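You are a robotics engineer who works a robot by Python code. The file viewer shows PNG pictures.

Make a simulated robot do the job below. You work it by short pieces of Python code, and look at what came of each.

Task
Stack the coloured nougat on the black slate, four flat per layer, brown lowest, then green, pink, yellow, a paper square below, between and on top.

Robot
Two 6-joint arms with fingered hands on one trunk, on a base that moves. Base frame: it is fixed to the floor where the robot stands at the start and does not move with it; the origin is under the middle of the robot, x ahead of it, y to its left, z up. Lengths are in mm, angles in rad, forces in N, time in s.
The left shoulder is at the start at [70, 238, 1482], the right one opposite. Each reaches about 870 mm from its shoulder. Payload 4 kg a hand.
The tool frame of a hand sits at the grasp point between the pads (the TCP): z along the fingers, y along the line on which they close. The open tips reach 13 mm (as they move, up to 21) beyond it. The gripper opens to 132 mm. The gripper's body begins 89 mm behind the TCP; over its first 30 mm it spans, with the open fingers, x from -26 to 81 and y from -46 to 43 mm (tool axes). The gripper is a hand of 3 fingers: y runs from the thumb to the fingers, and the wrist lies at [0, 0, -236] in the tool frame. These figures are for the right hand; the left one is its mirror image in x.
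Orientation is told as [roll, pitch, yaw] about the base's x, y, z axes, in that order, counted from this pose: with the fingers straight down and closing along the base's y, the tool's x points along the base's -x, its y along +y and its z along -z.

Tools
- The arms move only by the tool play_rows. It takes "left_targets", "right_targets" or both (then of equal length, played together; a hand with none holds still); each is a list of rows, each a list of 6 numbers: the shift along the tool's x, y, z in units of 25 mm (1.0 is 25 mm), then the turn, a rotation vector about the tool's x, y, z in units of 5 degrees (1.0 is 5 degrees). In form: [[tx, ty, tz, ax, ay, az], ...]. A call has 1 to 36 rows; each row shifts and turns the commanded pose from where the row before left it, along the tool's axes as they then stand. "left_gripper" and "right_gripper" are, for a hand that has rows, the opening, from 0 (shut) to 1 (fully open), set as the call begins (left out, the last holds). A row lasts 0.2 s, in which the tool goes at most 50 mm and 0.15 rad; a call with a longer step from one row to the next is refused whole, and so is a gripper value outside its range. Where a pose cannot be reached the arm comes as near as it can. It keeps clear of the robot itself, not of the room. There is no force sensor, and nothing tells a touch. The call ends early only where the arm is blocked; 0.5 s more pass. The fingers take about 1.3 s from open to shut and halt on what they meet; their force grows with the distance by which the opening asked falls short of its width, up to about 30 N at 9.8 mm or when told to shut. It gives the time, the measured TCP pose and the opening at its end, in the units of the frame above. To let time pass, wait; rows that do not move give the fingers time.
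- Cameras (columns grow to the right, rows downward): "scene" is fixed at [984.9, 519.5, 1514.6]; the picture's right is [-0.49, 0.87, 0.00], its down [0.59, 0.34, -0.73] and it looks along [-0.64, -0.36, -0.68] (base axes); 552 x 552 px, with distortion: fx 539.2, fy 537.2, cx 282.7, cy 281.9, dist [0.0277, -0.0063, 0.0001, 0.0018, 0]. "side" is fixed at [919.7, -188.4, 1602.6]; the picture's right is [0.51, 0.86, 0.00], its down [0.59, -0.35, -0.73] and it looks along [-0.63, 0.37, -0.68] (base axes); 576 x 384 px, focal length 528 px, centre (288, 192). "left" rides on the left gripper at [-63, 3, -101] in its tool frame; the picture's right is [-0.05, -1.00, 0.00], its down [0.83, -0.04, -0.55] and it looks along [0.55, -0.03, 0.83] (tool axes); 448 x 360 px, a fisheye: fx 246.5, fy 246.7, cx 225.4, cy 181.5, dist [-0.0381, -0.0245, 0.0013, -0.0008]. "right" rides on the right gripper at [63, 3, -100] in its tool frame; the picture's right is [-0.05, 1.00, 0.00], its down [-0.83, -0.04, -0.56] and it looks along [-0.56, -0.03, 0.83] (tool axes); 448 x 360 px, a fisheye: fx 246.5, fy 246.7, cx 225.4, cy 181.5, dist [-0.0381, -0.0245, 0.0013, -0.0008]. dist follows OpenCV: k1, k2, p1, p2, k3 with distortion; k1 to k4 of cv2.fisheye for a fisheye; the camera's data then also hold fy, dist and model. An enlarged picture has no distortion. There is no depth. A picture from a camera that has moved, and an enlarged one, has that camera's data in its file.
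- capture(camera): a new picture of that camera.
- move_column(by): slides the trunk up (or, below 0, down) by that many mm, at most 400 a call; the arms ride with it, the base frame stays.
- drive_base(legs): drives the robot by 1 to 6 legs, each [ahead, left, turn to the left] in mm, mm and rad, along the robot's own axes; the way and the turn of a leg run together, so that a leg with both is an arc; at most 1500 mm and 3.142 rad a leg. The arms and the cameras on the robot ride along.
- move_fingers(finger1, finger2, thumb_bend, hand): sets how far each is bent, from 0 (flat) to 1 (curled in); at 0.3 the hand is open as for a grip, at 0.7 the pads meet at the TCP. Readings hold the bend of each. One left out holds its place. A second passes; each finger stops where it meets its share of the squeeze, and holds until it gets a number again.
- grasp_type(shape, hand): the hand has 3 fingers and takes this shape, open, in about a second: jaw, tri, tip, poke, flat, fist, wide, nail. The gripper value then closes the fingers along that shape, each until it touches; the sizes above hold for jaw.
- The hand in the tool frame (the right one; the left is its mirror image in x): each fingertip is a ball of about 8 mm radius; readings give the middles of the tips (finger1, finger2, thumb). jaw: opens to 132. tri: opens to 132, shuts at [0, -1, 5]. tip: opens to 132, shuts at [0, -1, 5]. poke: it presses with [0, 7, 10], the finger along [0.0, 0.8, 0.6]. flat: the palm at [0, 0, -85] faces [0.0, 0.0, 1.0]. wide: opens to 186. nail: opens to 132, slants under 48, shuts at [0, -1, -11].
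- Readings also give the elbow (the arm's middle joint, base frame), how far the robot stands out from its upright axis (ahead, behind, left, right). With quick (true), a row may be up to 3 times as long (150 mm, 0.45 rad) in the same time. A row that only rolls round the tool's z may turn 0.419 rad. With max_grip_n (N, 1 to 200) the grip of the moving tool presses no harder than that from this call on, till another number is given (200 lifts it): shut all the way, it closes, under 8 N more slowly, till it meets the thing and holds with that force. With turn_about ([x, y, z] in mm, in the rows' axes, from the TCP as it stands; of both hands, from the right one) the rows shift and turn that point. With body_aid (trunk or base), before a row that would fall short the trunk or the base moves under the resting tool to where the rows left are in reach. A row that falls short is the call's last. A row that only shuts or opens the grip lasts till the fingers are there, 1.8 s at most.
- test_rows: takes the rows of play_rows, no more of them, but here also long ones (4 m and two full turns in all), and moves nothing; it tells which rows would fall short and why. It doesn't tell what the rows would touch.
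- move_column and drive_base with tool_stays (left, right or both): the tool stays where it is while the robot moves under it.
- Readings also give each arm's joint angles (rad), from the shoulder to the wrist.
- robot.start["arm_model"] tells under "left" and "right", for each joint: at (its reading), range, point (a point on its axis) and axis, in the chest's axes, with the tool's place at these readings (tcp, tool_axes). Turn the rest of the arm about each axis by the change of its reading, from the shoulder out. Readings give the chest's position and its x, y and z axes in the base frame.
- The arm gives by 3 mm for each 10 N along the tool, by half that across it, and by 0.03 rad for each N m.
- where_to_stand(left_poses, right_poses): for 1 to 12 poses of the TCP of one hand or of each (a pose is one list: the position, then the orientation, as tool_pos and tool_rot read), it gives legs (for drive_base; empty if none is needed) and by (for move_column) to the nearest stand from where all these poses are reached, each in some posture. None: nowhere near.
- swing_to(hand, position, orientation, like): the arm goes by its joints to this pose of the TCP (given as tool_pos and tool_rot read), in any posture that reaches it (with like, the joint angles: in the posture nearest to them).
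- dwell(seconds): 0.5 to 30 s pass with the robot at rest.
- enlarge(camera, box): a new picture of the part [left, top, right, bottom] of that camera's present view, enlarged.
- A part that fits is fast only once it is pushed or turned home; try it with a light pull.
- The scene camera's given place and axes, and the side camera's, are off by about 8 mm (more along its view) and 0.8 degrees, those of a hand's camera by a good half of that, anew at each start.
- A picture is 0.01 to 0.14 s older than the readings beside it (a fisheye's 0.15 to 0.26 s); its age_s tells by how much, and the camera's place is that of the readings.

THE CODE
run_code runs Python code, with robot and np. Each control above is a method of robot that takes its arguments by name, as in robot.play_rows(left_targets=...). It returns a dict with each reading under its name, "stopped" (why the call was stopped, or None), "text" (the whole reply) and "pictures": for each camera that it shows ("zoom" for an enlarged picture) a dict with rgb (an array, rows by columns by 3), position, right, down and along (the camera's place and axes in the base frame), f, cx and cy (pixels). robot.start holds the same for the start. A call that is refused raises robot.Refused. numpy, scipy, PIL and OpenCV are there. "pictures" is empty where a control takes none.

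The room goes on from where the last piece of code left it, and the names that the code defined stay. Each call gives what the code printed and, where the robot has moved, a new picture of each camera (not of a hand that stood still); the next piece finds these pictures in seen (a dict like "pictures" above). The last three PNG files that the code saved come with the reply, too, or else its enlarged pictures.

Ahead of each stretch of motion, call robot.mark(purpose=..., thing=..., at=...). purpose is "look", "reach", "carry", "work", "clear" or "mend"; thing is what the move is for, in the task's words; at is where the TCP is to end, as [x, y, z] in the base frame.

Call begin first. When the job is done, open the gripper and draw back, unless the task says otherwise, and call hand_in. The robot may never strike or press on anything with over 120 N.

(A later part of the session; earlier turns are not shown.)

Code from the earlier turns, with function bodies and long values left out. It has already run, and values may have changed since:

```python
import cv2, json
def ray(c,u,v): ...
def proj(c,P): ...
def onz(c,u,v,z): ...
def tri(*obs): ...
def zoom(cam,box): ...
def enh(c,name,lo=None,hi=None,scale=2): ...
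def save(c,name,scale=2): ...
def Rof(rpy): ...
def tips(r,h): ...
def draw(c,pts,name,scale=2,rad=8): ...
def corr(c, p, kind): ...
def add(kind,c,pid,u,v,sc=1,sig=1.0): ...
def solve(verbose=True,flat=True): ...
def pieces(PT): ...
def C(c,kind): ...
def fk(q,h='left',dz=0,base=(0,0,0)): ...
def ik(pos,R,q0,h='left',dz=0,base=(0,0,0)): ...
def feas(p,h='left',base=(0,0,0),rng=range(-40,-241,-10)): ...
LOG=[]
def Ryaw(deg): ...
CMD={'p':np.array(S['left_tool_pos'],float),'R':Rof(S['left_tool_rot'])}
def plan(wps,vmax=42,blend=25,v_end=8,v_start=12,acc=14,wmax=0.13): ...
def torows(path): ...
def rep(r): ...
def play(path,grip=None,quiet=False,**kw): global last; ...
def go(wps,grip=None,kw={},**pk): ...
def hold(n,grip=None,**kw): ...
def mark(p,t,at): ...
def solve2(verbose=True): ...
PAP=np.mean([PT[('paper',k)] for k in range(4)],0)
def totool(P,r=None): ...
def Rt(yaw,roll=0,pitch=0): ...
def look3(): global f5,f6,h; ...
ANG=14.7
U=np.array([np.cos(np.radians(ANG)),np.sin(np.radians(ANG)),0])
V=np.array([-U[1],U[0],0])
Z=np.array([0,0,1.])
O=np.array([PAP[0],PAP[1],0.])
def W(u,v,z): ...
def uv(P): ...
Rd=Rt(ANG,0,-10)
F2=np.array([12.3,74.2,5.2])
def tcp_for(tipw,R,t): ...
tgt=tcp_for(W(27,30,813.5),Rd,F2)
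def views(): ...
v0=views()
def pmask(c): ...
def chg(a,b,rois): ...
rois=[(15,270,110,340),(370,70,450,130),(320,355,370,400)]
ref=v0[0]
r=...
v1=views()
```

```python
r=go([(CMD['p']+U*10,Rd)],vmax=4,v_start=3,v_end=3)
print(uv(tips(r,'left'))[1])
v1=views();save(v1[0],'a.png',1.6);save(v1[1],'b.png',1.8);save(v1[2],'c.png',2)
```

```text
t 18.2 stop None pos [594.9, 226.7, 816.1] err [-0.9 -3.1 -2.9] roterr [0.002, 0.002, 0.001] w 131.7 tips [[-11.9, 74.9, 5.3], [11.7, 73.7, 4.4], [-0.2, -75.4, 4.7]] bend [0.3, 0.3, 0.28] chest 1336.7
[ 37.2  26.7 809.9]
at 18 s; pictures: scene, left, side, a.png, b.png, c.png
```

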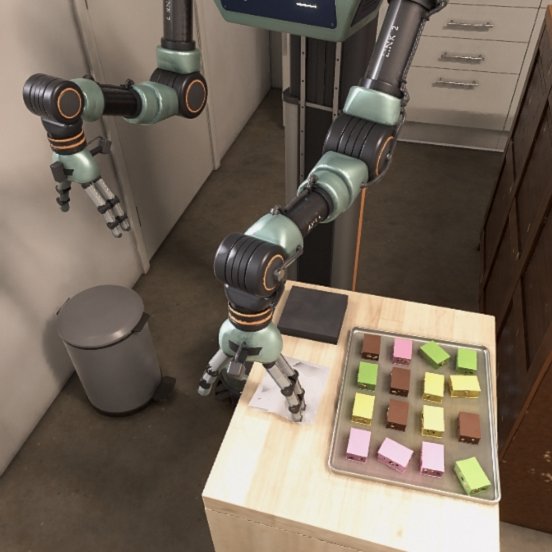

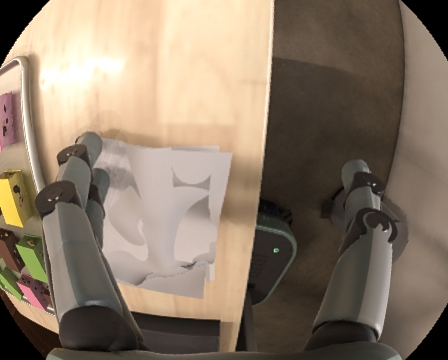

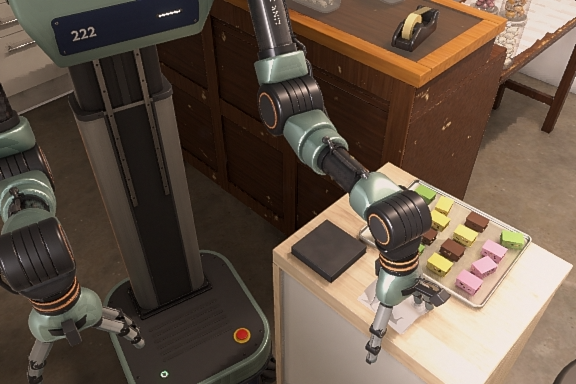

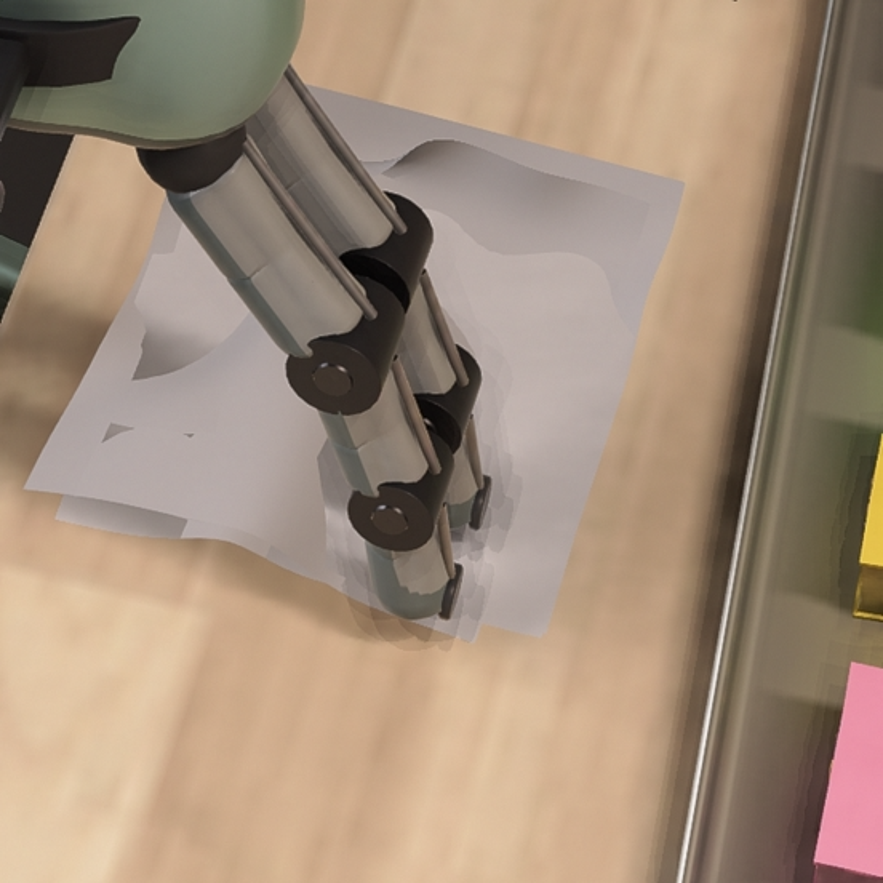

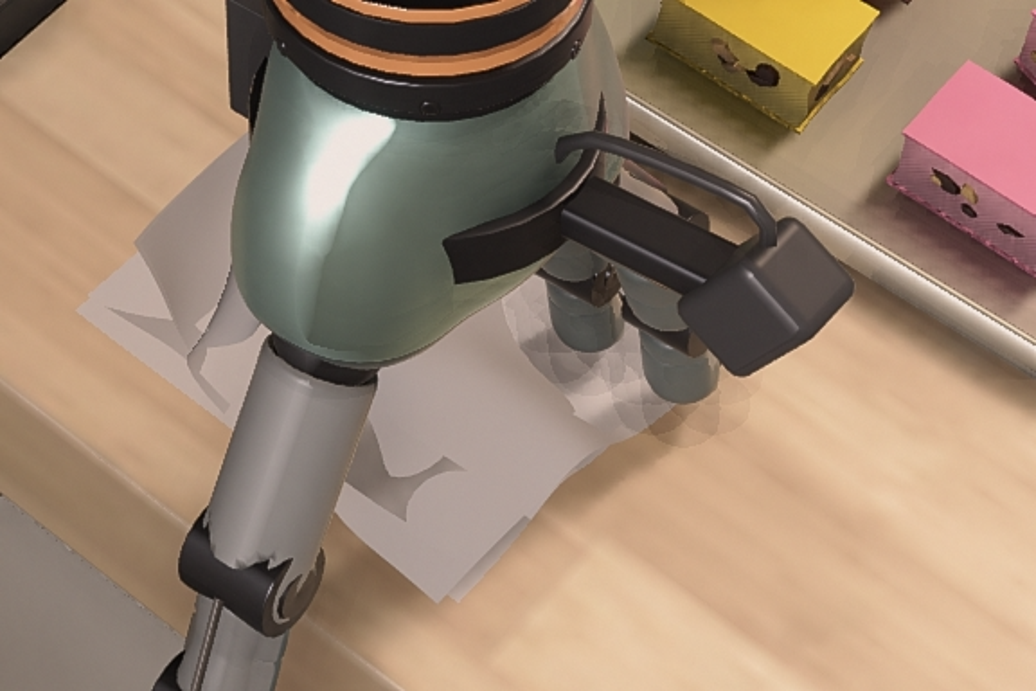

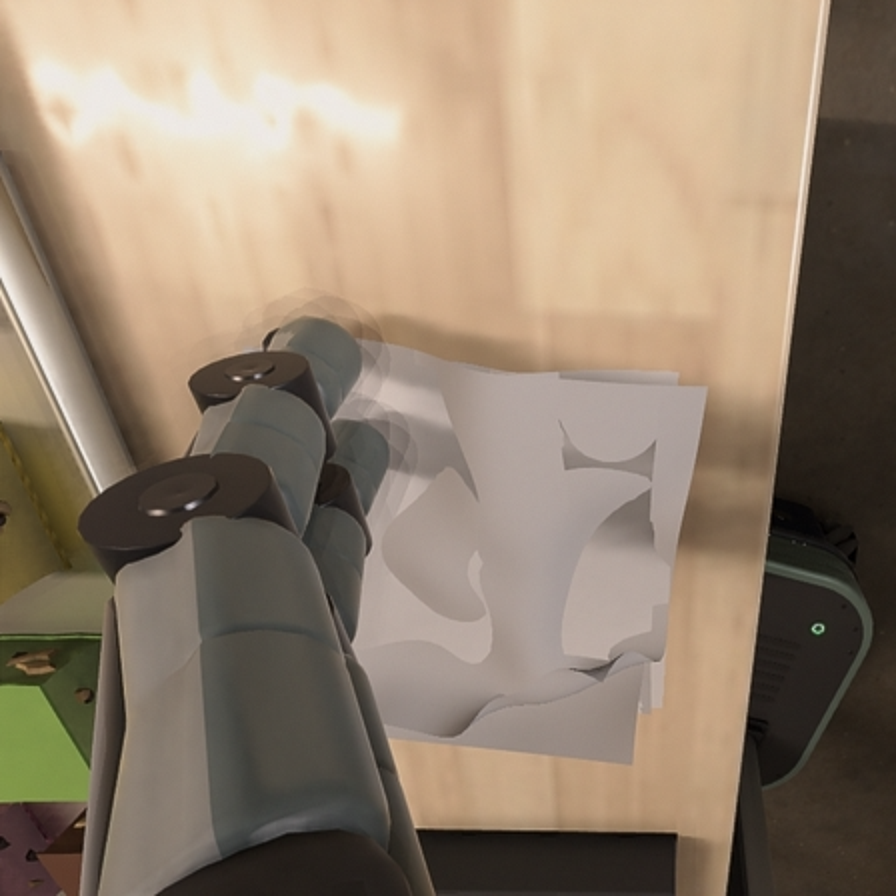

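```python
y1=zoom('scene',[255,350,335,395]);enh(y1,'a.png',135,205,2.2)
y2=zoom('side',[355,272,415,322]);enh(y2,'b.png',125,200,2)
y3=zoom('left',[100,225,230,310]);enh(y3,'c.png',130,225,2.6)
```

```text
at 18 s; pictures: a.png, b.png, c.png
```

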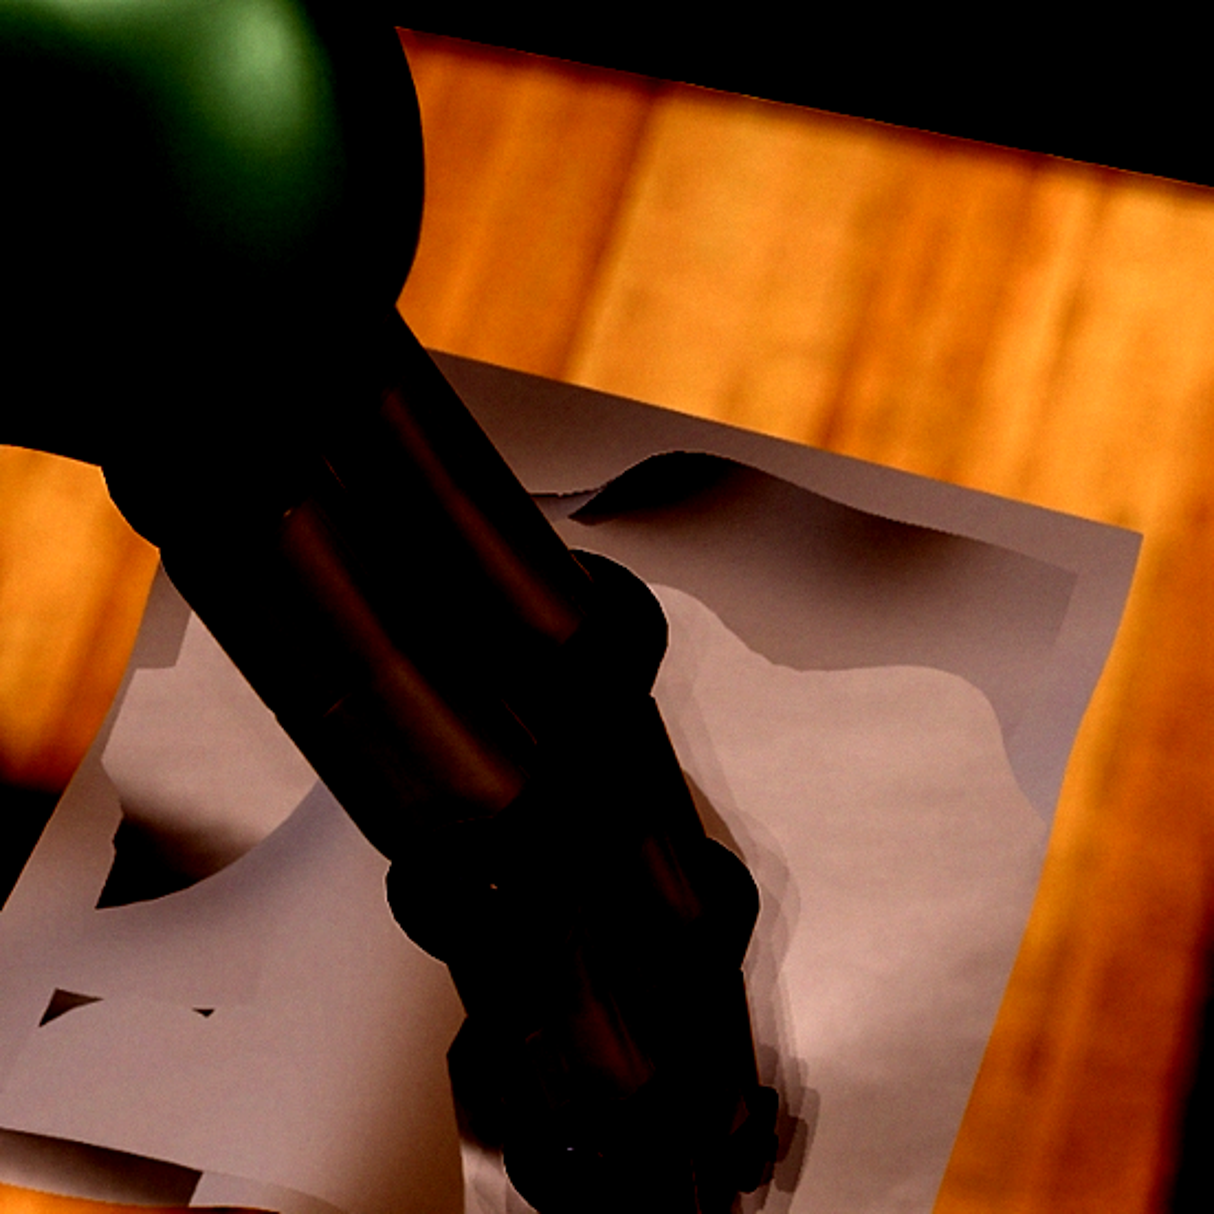

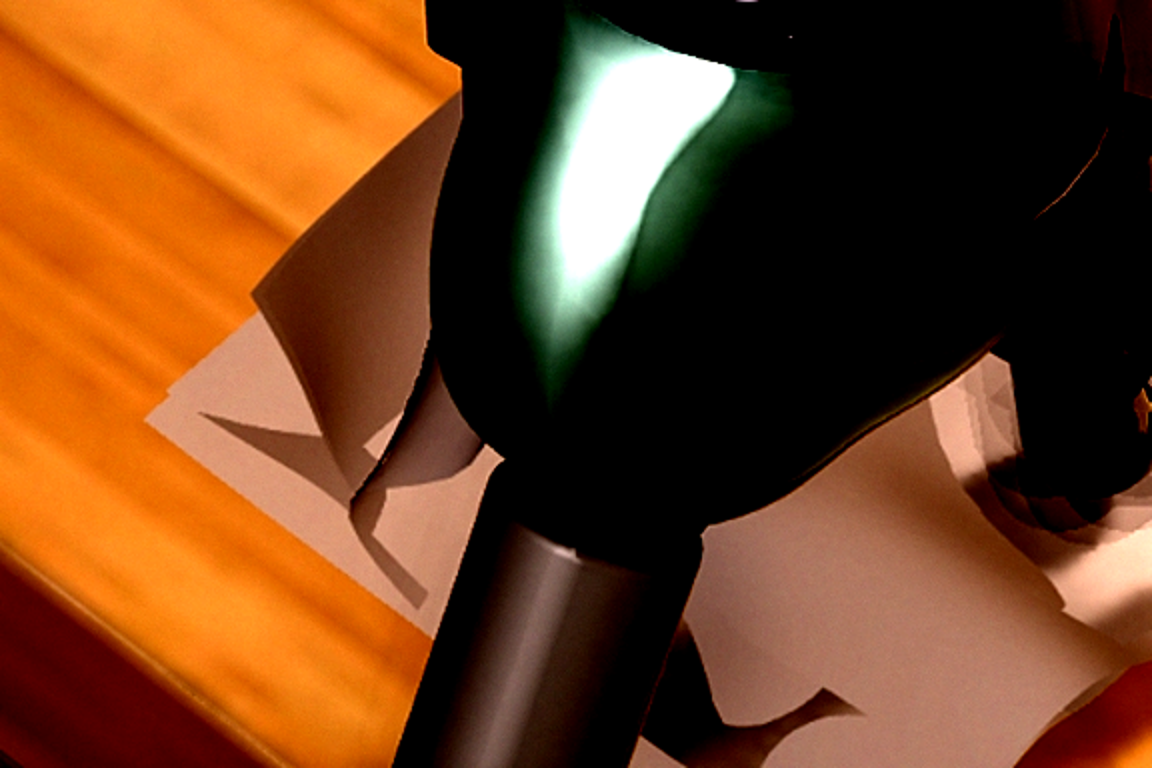

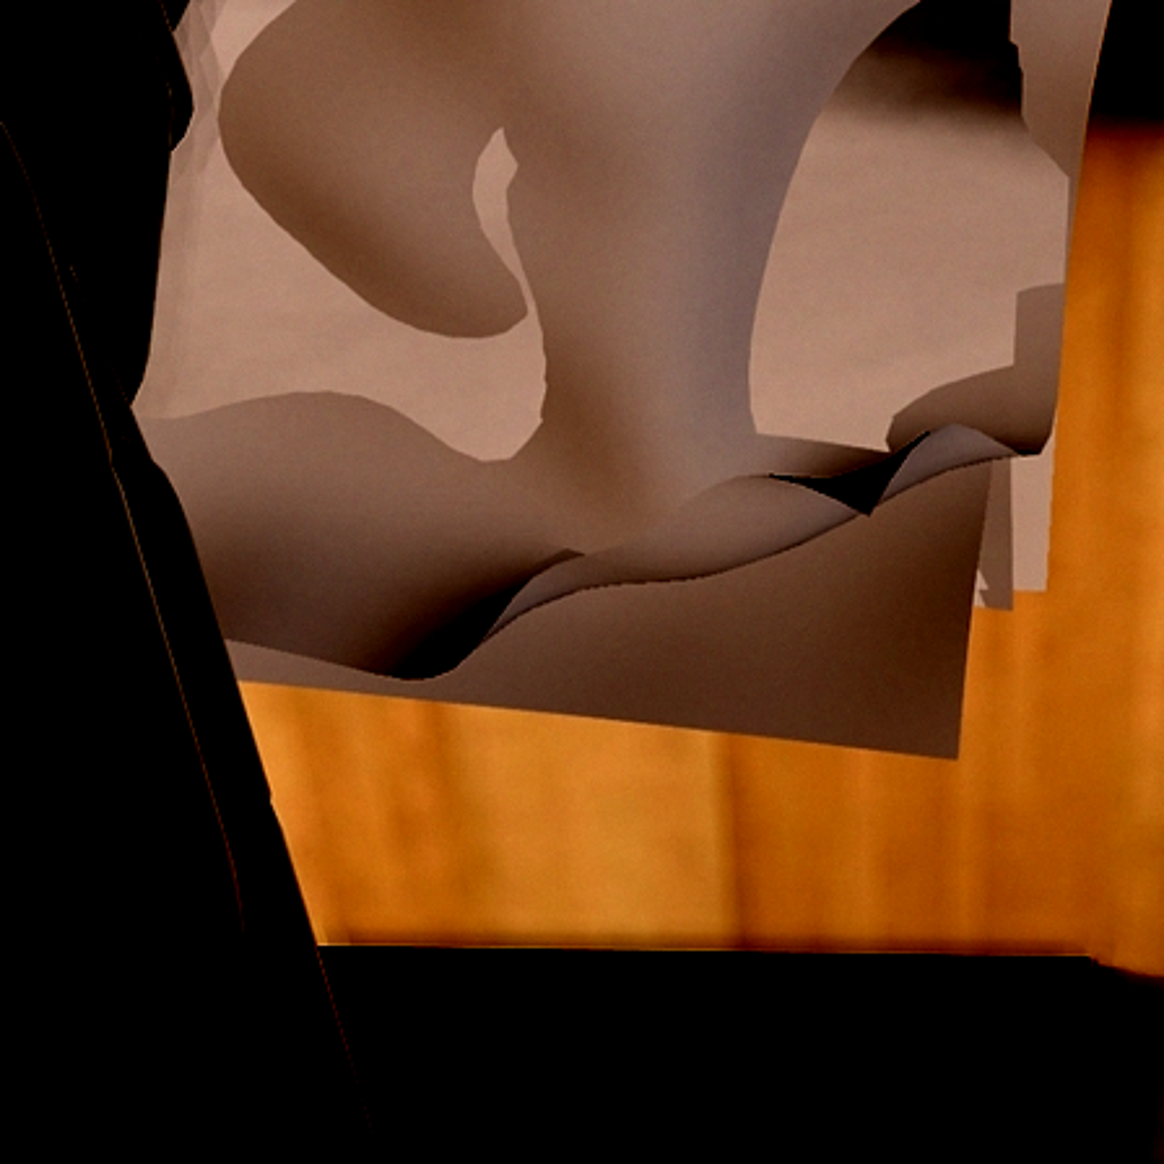

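```python
Y1,Y2,Y3=C(y1,'scene'),C(y2,'side'),C(y3,'left')
def curve3d(ca,pa,sa,cb,pb,sb):
    pb=np.array(pb,float);t=np.linspace(0,len(pb)-1,300);q=np.stack([np.interp(t,np.arange(len(pb)),pb[:,k]) for k in (0,1)],1)
    for p in pa:
        res=[tri((ca,p[0]/sa,p[1]/sa),(cb,x/sb,y/sb)) for x,y in q];e=np.array([r[1][0] for r in res]);i=e.argmin()
        print(p,q[i],uv(res[i][0]),e[i])
hand_edge=[(225,640),(320,660),(420,680),(460,665),(500,625),(560,595),(640,582),(720,574),(800,545),(868,513),(930,478),(1000,457),(1045,452)]
print('side/hand');curve3d(Y2,[(432,342),(415,395),(385,455),(352,505)],2,Y3,hand_edge,2.6)
print('scene/hand');curve3d(Y1,[(540,493),(600,485),(640,462),(680,452),(760,468),(850,505)],2.2,Y3,hand_edge,2.6)
for nm,a,b in [('X corner',(252,293),(957,758)),('low1',(144,420),(1046,590)),('low2',(167,393),(1013,609)),('sliver',(198,412),(1013,609)),('tip',(352,510),(1045,452)),('tip2',(352,510),(868,513))]:
    P,e=tri((Y2,a[0]/2,a[1]/2),(Y3,b[0]/2.6,b[1]/2.6));print(nm,uv(P),e)
for z in (802,806,810,815): print(z,uv(onz(Y1,1078/2.2,575/2.2,z)),uv(onz(Y1,1143/2.2,535/2.2,z)))
```

```text
side/hand
(432, 342) [789.3 548.9] [-22.6 -21.7 816.6] 0.0
(415, 395) [867.3 513.3] [-19.9 -28.1 815.2] 0.0
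(385, 455) [952.  471.4] [-18.4 -34.9 811.7] 0.0
(352, 505) [1036.  453.] [-17.4 -42.2 810.2] 0.0
scene/hand
(540, 493) [673.7 578.6] [-37.3  -8.8 806.4] 0.0
(600, 485) [648.  581.2] [-45.3  -4.3 799.4] 0.0
(640, 462) [689.8 577. ] [-61.8  -4.1 783.3] 0.0
(680, 452) [689.8 577. ] [-70.9  -1.8 774.8] 0.0
(760, 468) [384.5 672.9] [-39.5  14.6 815.6] 0.0
(850, 505) [263.1 648. ] [-37.2  24.9 815.4] 0.0
X corner [-38.7 -36.2 823.9] [np.float64(0.4), np.float64(0.4)]
low1 [-46.  -43.3 798.9] [np.float64(0.3), np.float64(0.3)]
low2 [-45.5 -40.2 801.8] [np.float64(0.3), np.float64(0.3)]
sliver [-40.6 -40.9 805.3] [np.float64(0.7), np.float64(0.7)]
tip [-16.8 -43.  810.7] [np.float64(0.0), np.float64(0.0)]
tip2 [-24.1 -31.6 803.6] [np.float64(6.9), np.float64(6.9)]
802 [-44.6  48.2 802. ] [-51.5  53.8 802. ]
806 [-41.5  48.7 806. ] [-48.4  54.3 806. ]
810 [-38.4  49.2 810. ] [-45.3  54.7 810. ]
815 [-34.6  49.9 815. ] [-41.4  55.3 815. ]
at 18 s; pictures: none, as the robot has not moved
```

```python
print([list(x['pictures'].keys()) for x in LOG])
CMD['p']=CMD['p']+np.array([-0.5,-2.3,-1.3])
Rq=Rt(ANG-90)
tg=W(-8,-32,838)
mark('reach','paper square',W(-8,-32,817))
r=go([(CMD['p']+Z*30,Rd),(tg+Z*18,Rq),(tg,Rq)],grip=None,vmax=30,blend=12,v_end=5) if False else None
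r=go([(CMD['p']+Z*32,Rd)],vmax=20,v_start=6,v_end=12)
r=go([(tg+Z*14,Rq),(tg,Rq)],grip=36,vmax=35,blend=7,v_end=5)
print(uv(tips(r,'left')))
v1=zoom('scene',[245,335,355,445]),zoom('side',[340,255,460,338]),zoom('left',[110,50,340,260]);save(v1[0],'a.png',1.6);save(v1[1],'b.png',1.8);save(v1[2],'c.png',2)
```

```text
[[], [], [], [], [], [], [], [], [], []]
t 19.3 stop None pos [593.8, 228.7, 849.6] err [-1.5  1.2 -0.1] roterr [0.004, 0.001, 0.0] w 131.7 tips [[-11.9, 74.9, 5.3], [11.7, 73.7, 4.4], [-0.2, -75.4, 4.7]] bend [0.3, 0.3, 0.28] chest 1336.7
t 22.6 stop None pos [537.4, 226.4, 835.9] err [ 0.5 -0.6 -2.1] roterr [0.001, 0.002, -0.002] w 36.8 tips [[-11.9, 26.8, 5.7], [12.8, 26.3, 4.7], [0.5, -27.0, 3.5]] bend [0.59, 0.59, 0.59] chest 1336.7
[[ 19.1 -44.7 830.1]
 [ 18.7 -20.  831.2]
 [-34.7 -32.2 832.5]]
at 23 s; pictures: scene, left, side, a.png, b.png, c.png
```

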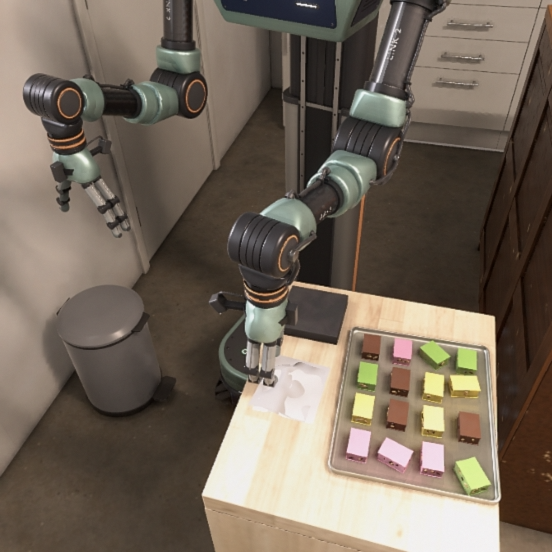

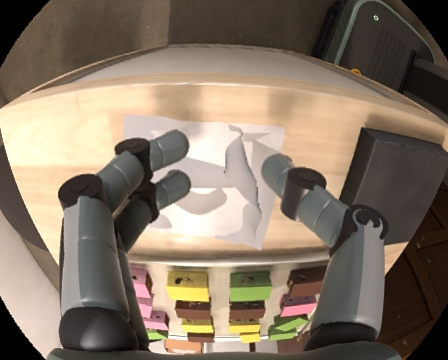

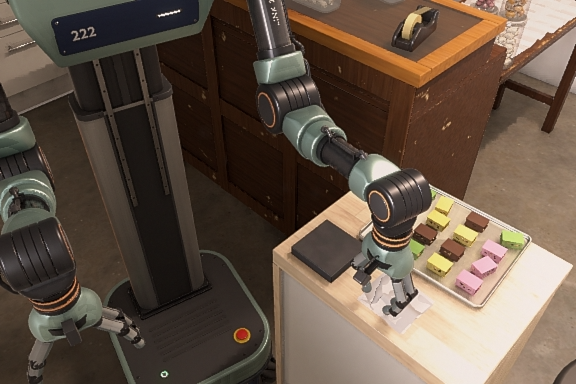

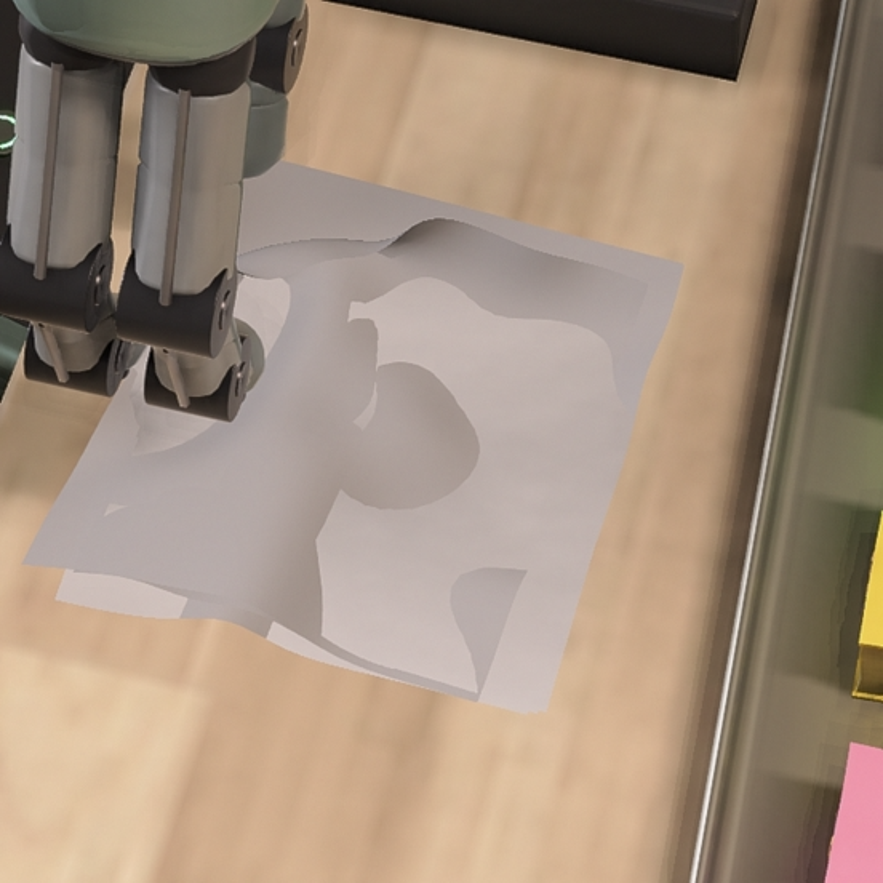

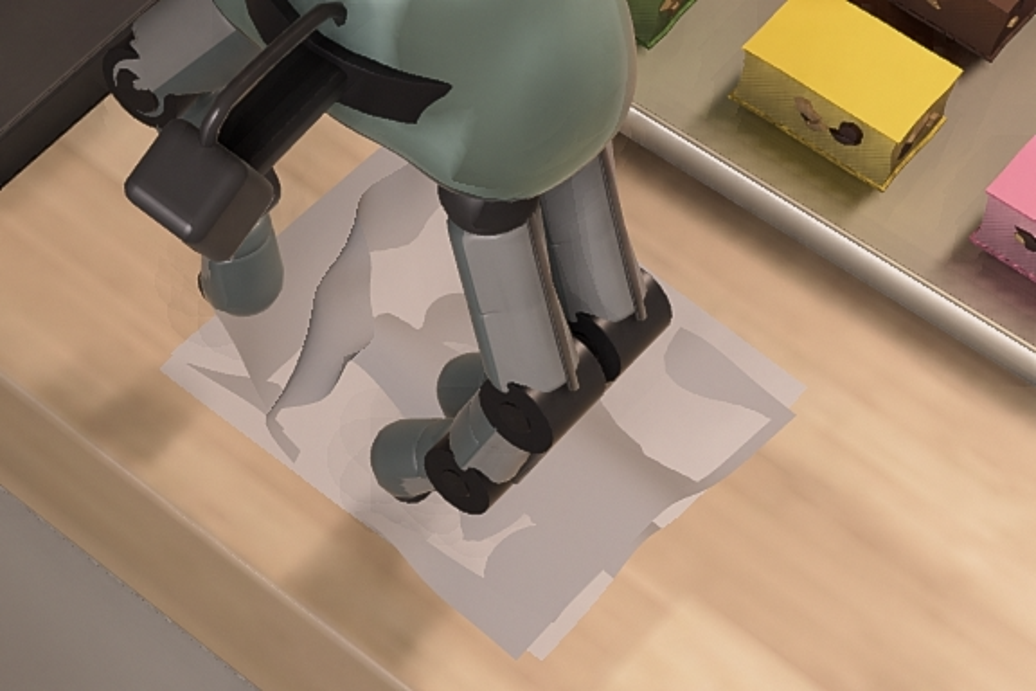

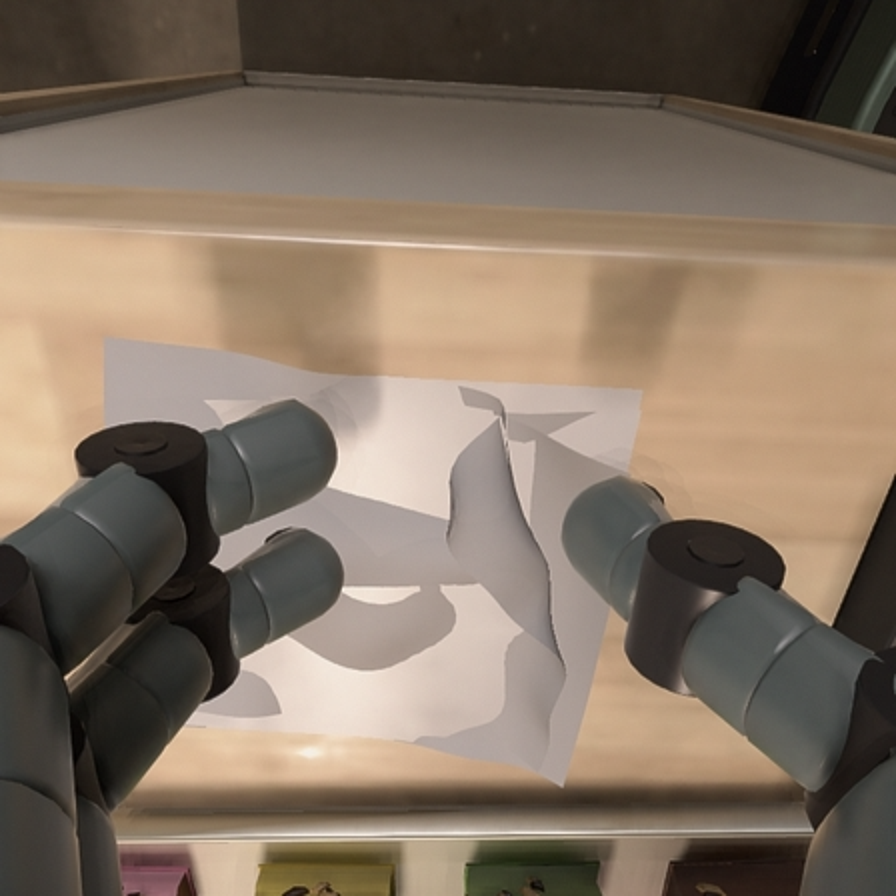

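```python
y3=zoom('left',[205,110,295,200]);enh(y3,'c.png',120,225,2.4)
y4=zoom('left',[205,175,295,260]);enh(y4,'a.png',120,225,2.2)
y2=zoom('side',[355,268,405,316]);enh(y2,'b.png',125,205,2)
```

```text
at 23 s; pictures: c.png, a.png, b.png
```

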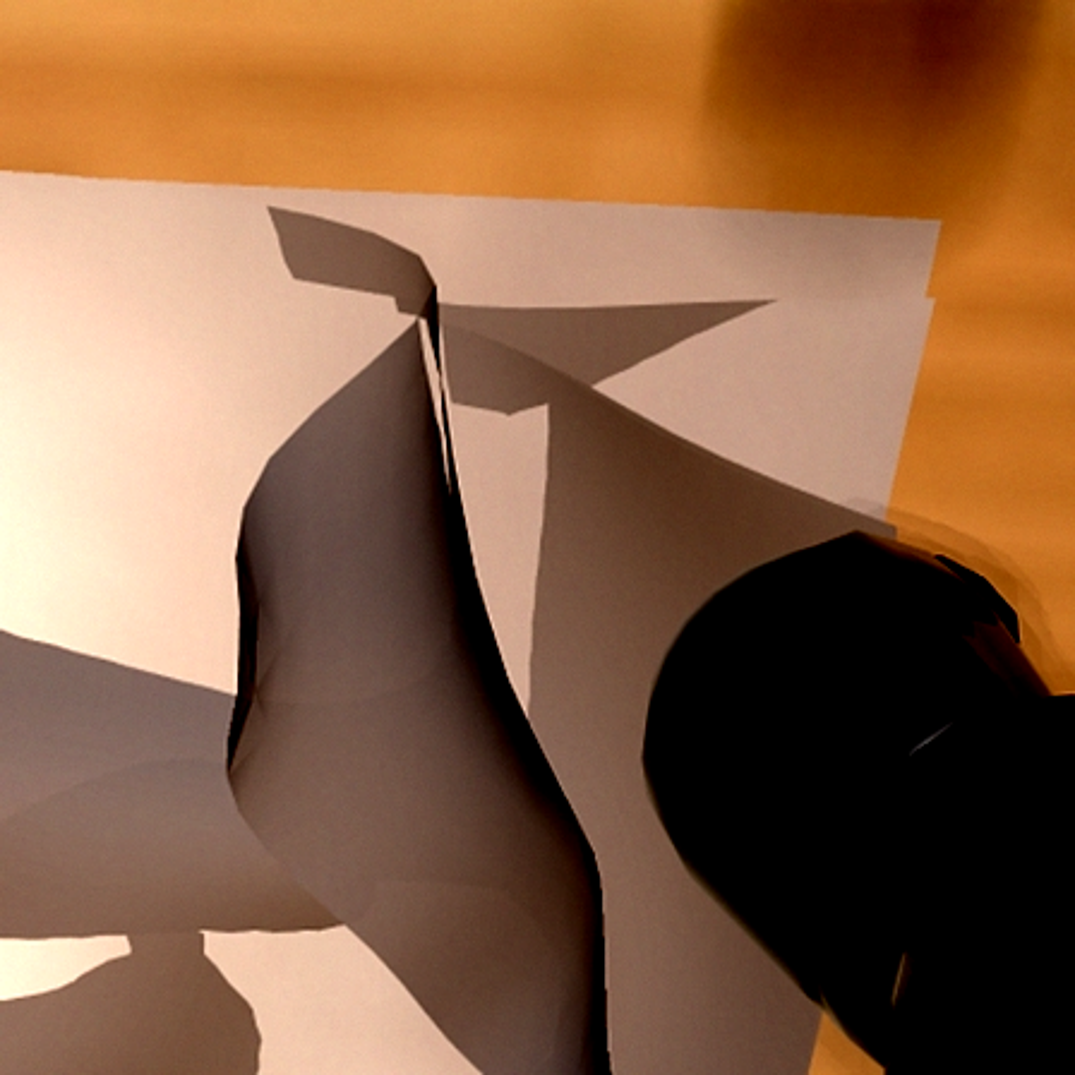

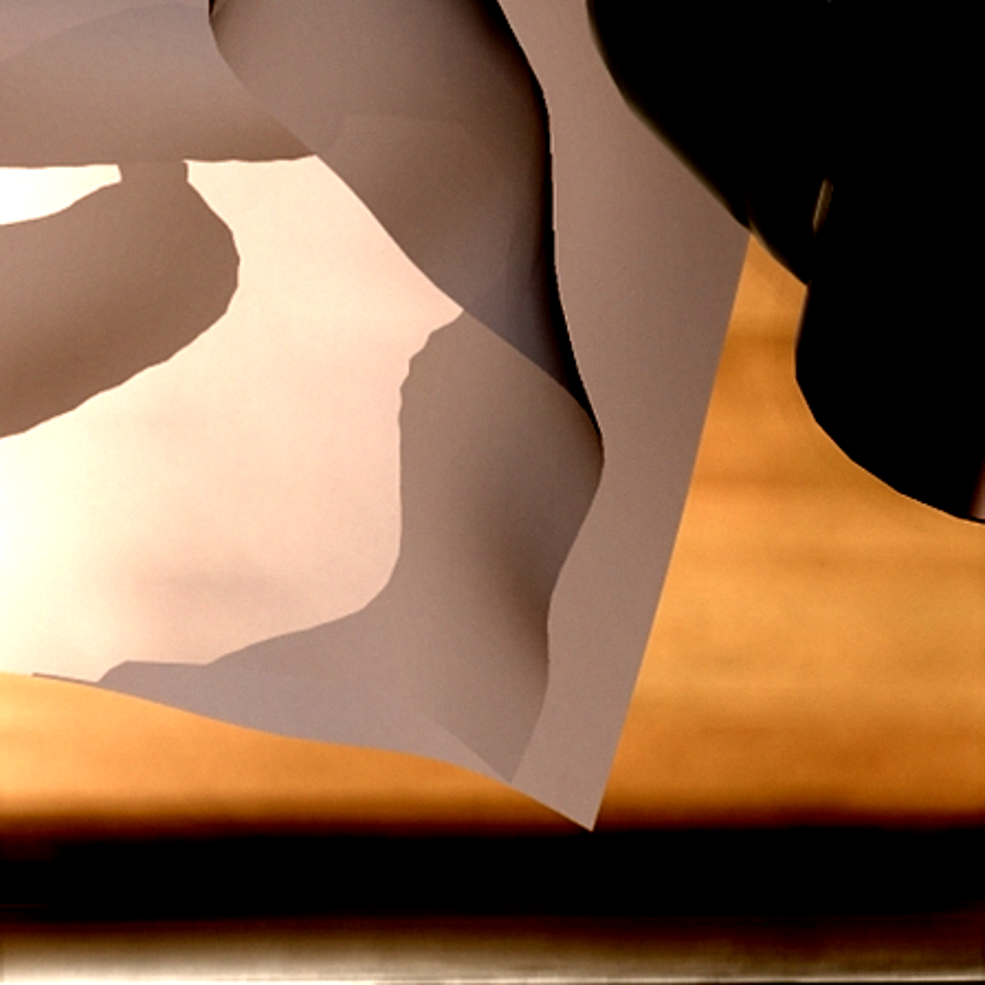

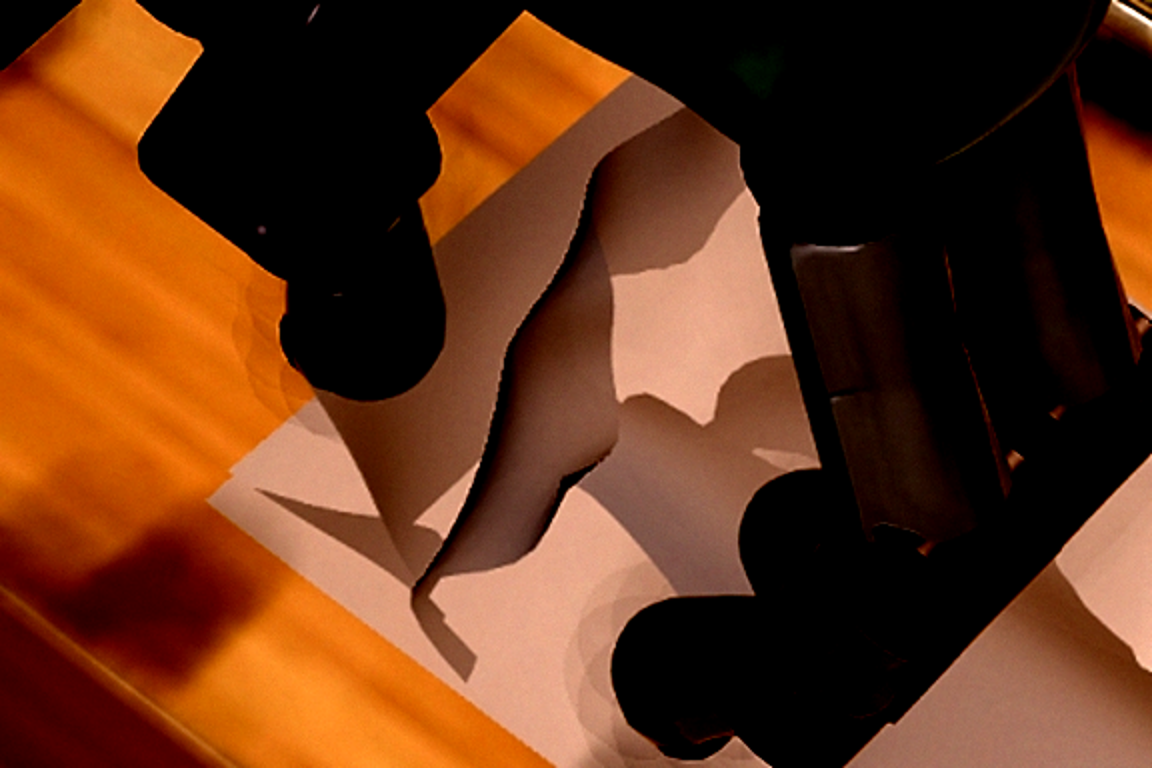

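```python
Y2,Y3=C(y2,'side'),C(y3,'left')
for nm,a,b in [('lens tip',(615,445),(230,770)),('crest',(512,345),(595,855)),('end',(413,597),(436,290)),('low1',(206,499),(940,220)),('sliver',(255,488),(777,299))]:
    P,e=tri((Y2,a[0]/2,a[1]/2),(Y3,b[0]/2.4,b[1]/2.4));print(nm,uv(P),e)
tg=W(-10,-26,817.5)
mark('reach','paper square',tg)
r=go([(tg,Rq)],vmax=8,v_start=5,v_end=3)
print(uv(tips(r,'left')))
v1=zoom('scene',[245,335,355,445]),zoom('side',[340,255,460,338]),zoom('left',[110,50,340,260]);save(v1[1],'b.png',1.8);save(v1[2],'c.png',2)
```

```text
lens tip [ -5.5 -29.7 834.4] [np.float64(1.8), np.float64(1.8)]
crest [-23.6 -22.9 829.1] [np.float64(1.3), np.float64(1.3)]
end [-14.7 -48.2 817.9] [np.float64(0.3), np.float64(0.3)]
low1 [-40.1 -50.6 812.3] [np.float64(1.3), np.float64(1.3)]
sliver [-30.5 -53.5 827.2] [np.float64(2.8), np.float64(2.8)]
t 23.7 stop None pos [535.2, 232.2, 817.9] err [ 1.8 -0.1  0.4] roterr [0.001, 0.002, -0.002] w 36.8 tips [[-11.9, 26.8, 5.7], [12.8, 26.3, 4.7], [0.5, -27.0, 3.5]] bend [0.59, 0.59, 0.59] chest 1336.7
[[ 18.5 -38.5 812.1]
 [ 18.  -13.8 813.2]
 [-35.3 -26.  814.5]]
at 24 s; pictures: scene, left, side, b.png, c.png
```

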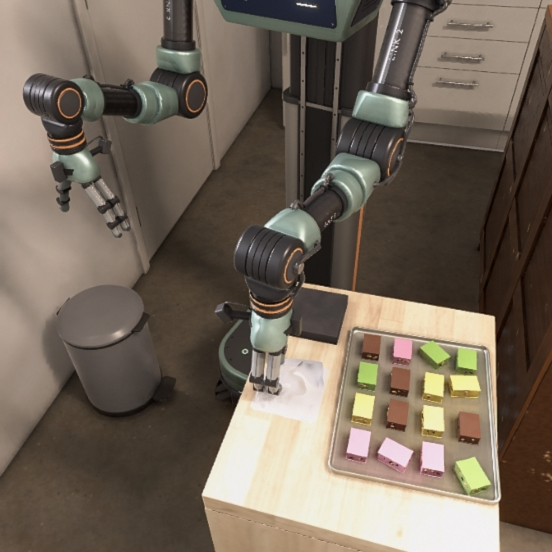

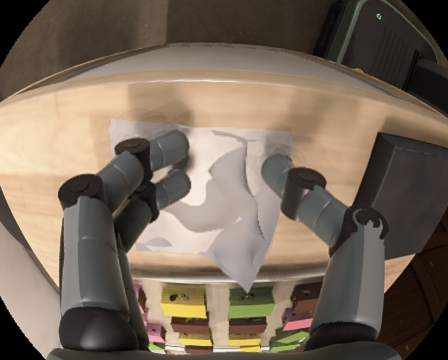

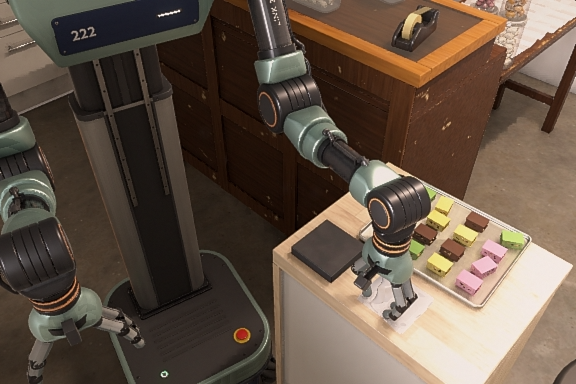

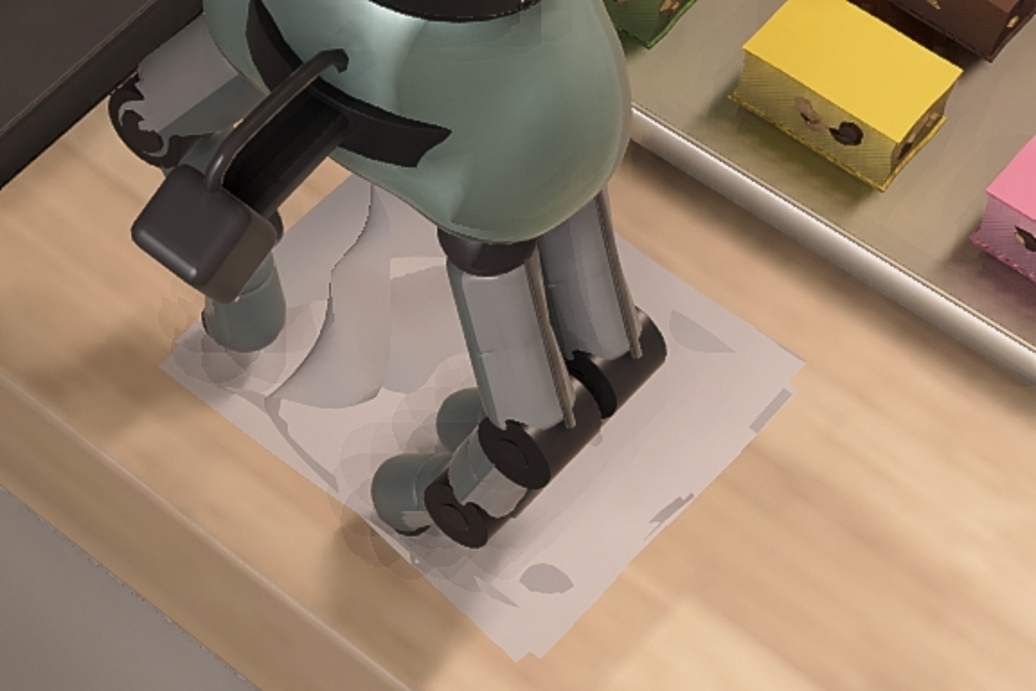

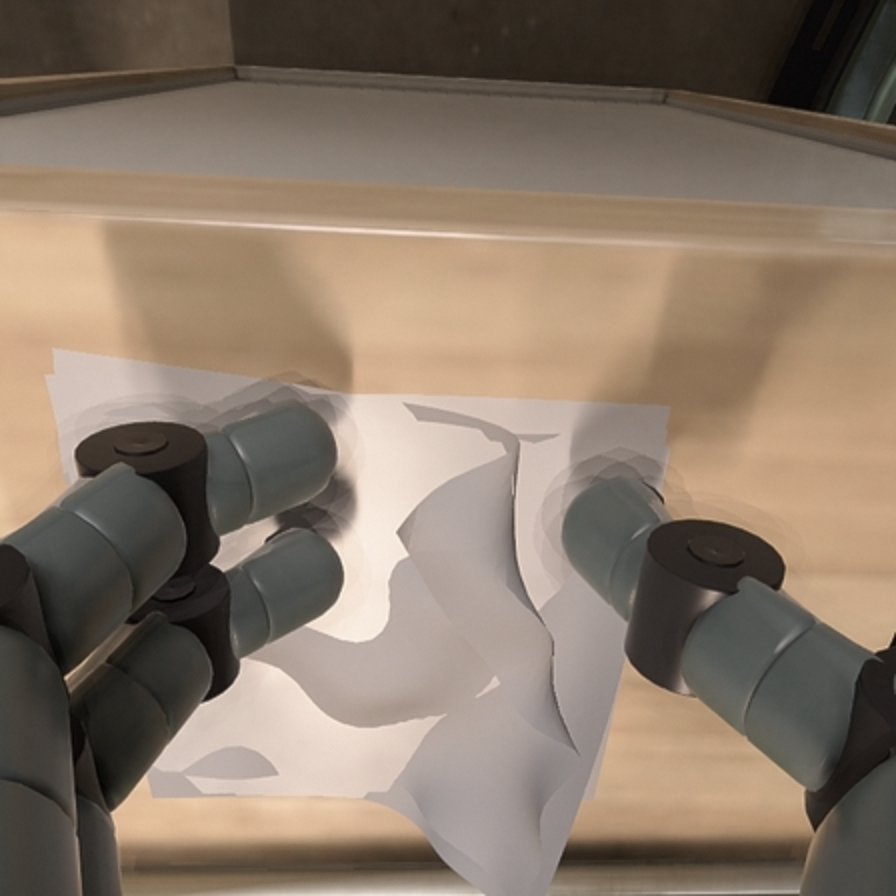

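```python
r=play([(CMD['p']-U*k,Rq) for k in (1,2,3,4,5,6,6,6)],grip=0,max_grip_n=10)
print(uv(tips(r,'left')))
v1=zoom('scene',[245,335,355,445]),zoom('side',[340,255,460,338]),zoom('left',[110,70,340,300]);save(v1[0],'a.png',1.6);save(v1[1],'b.png',1.8);save(v1[2],'c.png',2)
```

```text
t 25.8 stop None pos [527.2, 232.7, 816.9] err [-0.4  1.9 -0.6] roterr [0.001, 0.002, -0.002] w 10.9 tips [[-12.1, 4.2, 5.2], [12.3, 0.9, 4.5], [-0.5, -24.6, 4.2]] bend [0.71, 0.73, 0.6] chest 1336.7
[[-11.8 -36.1 811.7]
 [-15.  -11.7 812.4]
 [-40.5 -24.5 812.7]]
at 26 s; pictures: scene, left, side, a.png, b.png, c.png
```

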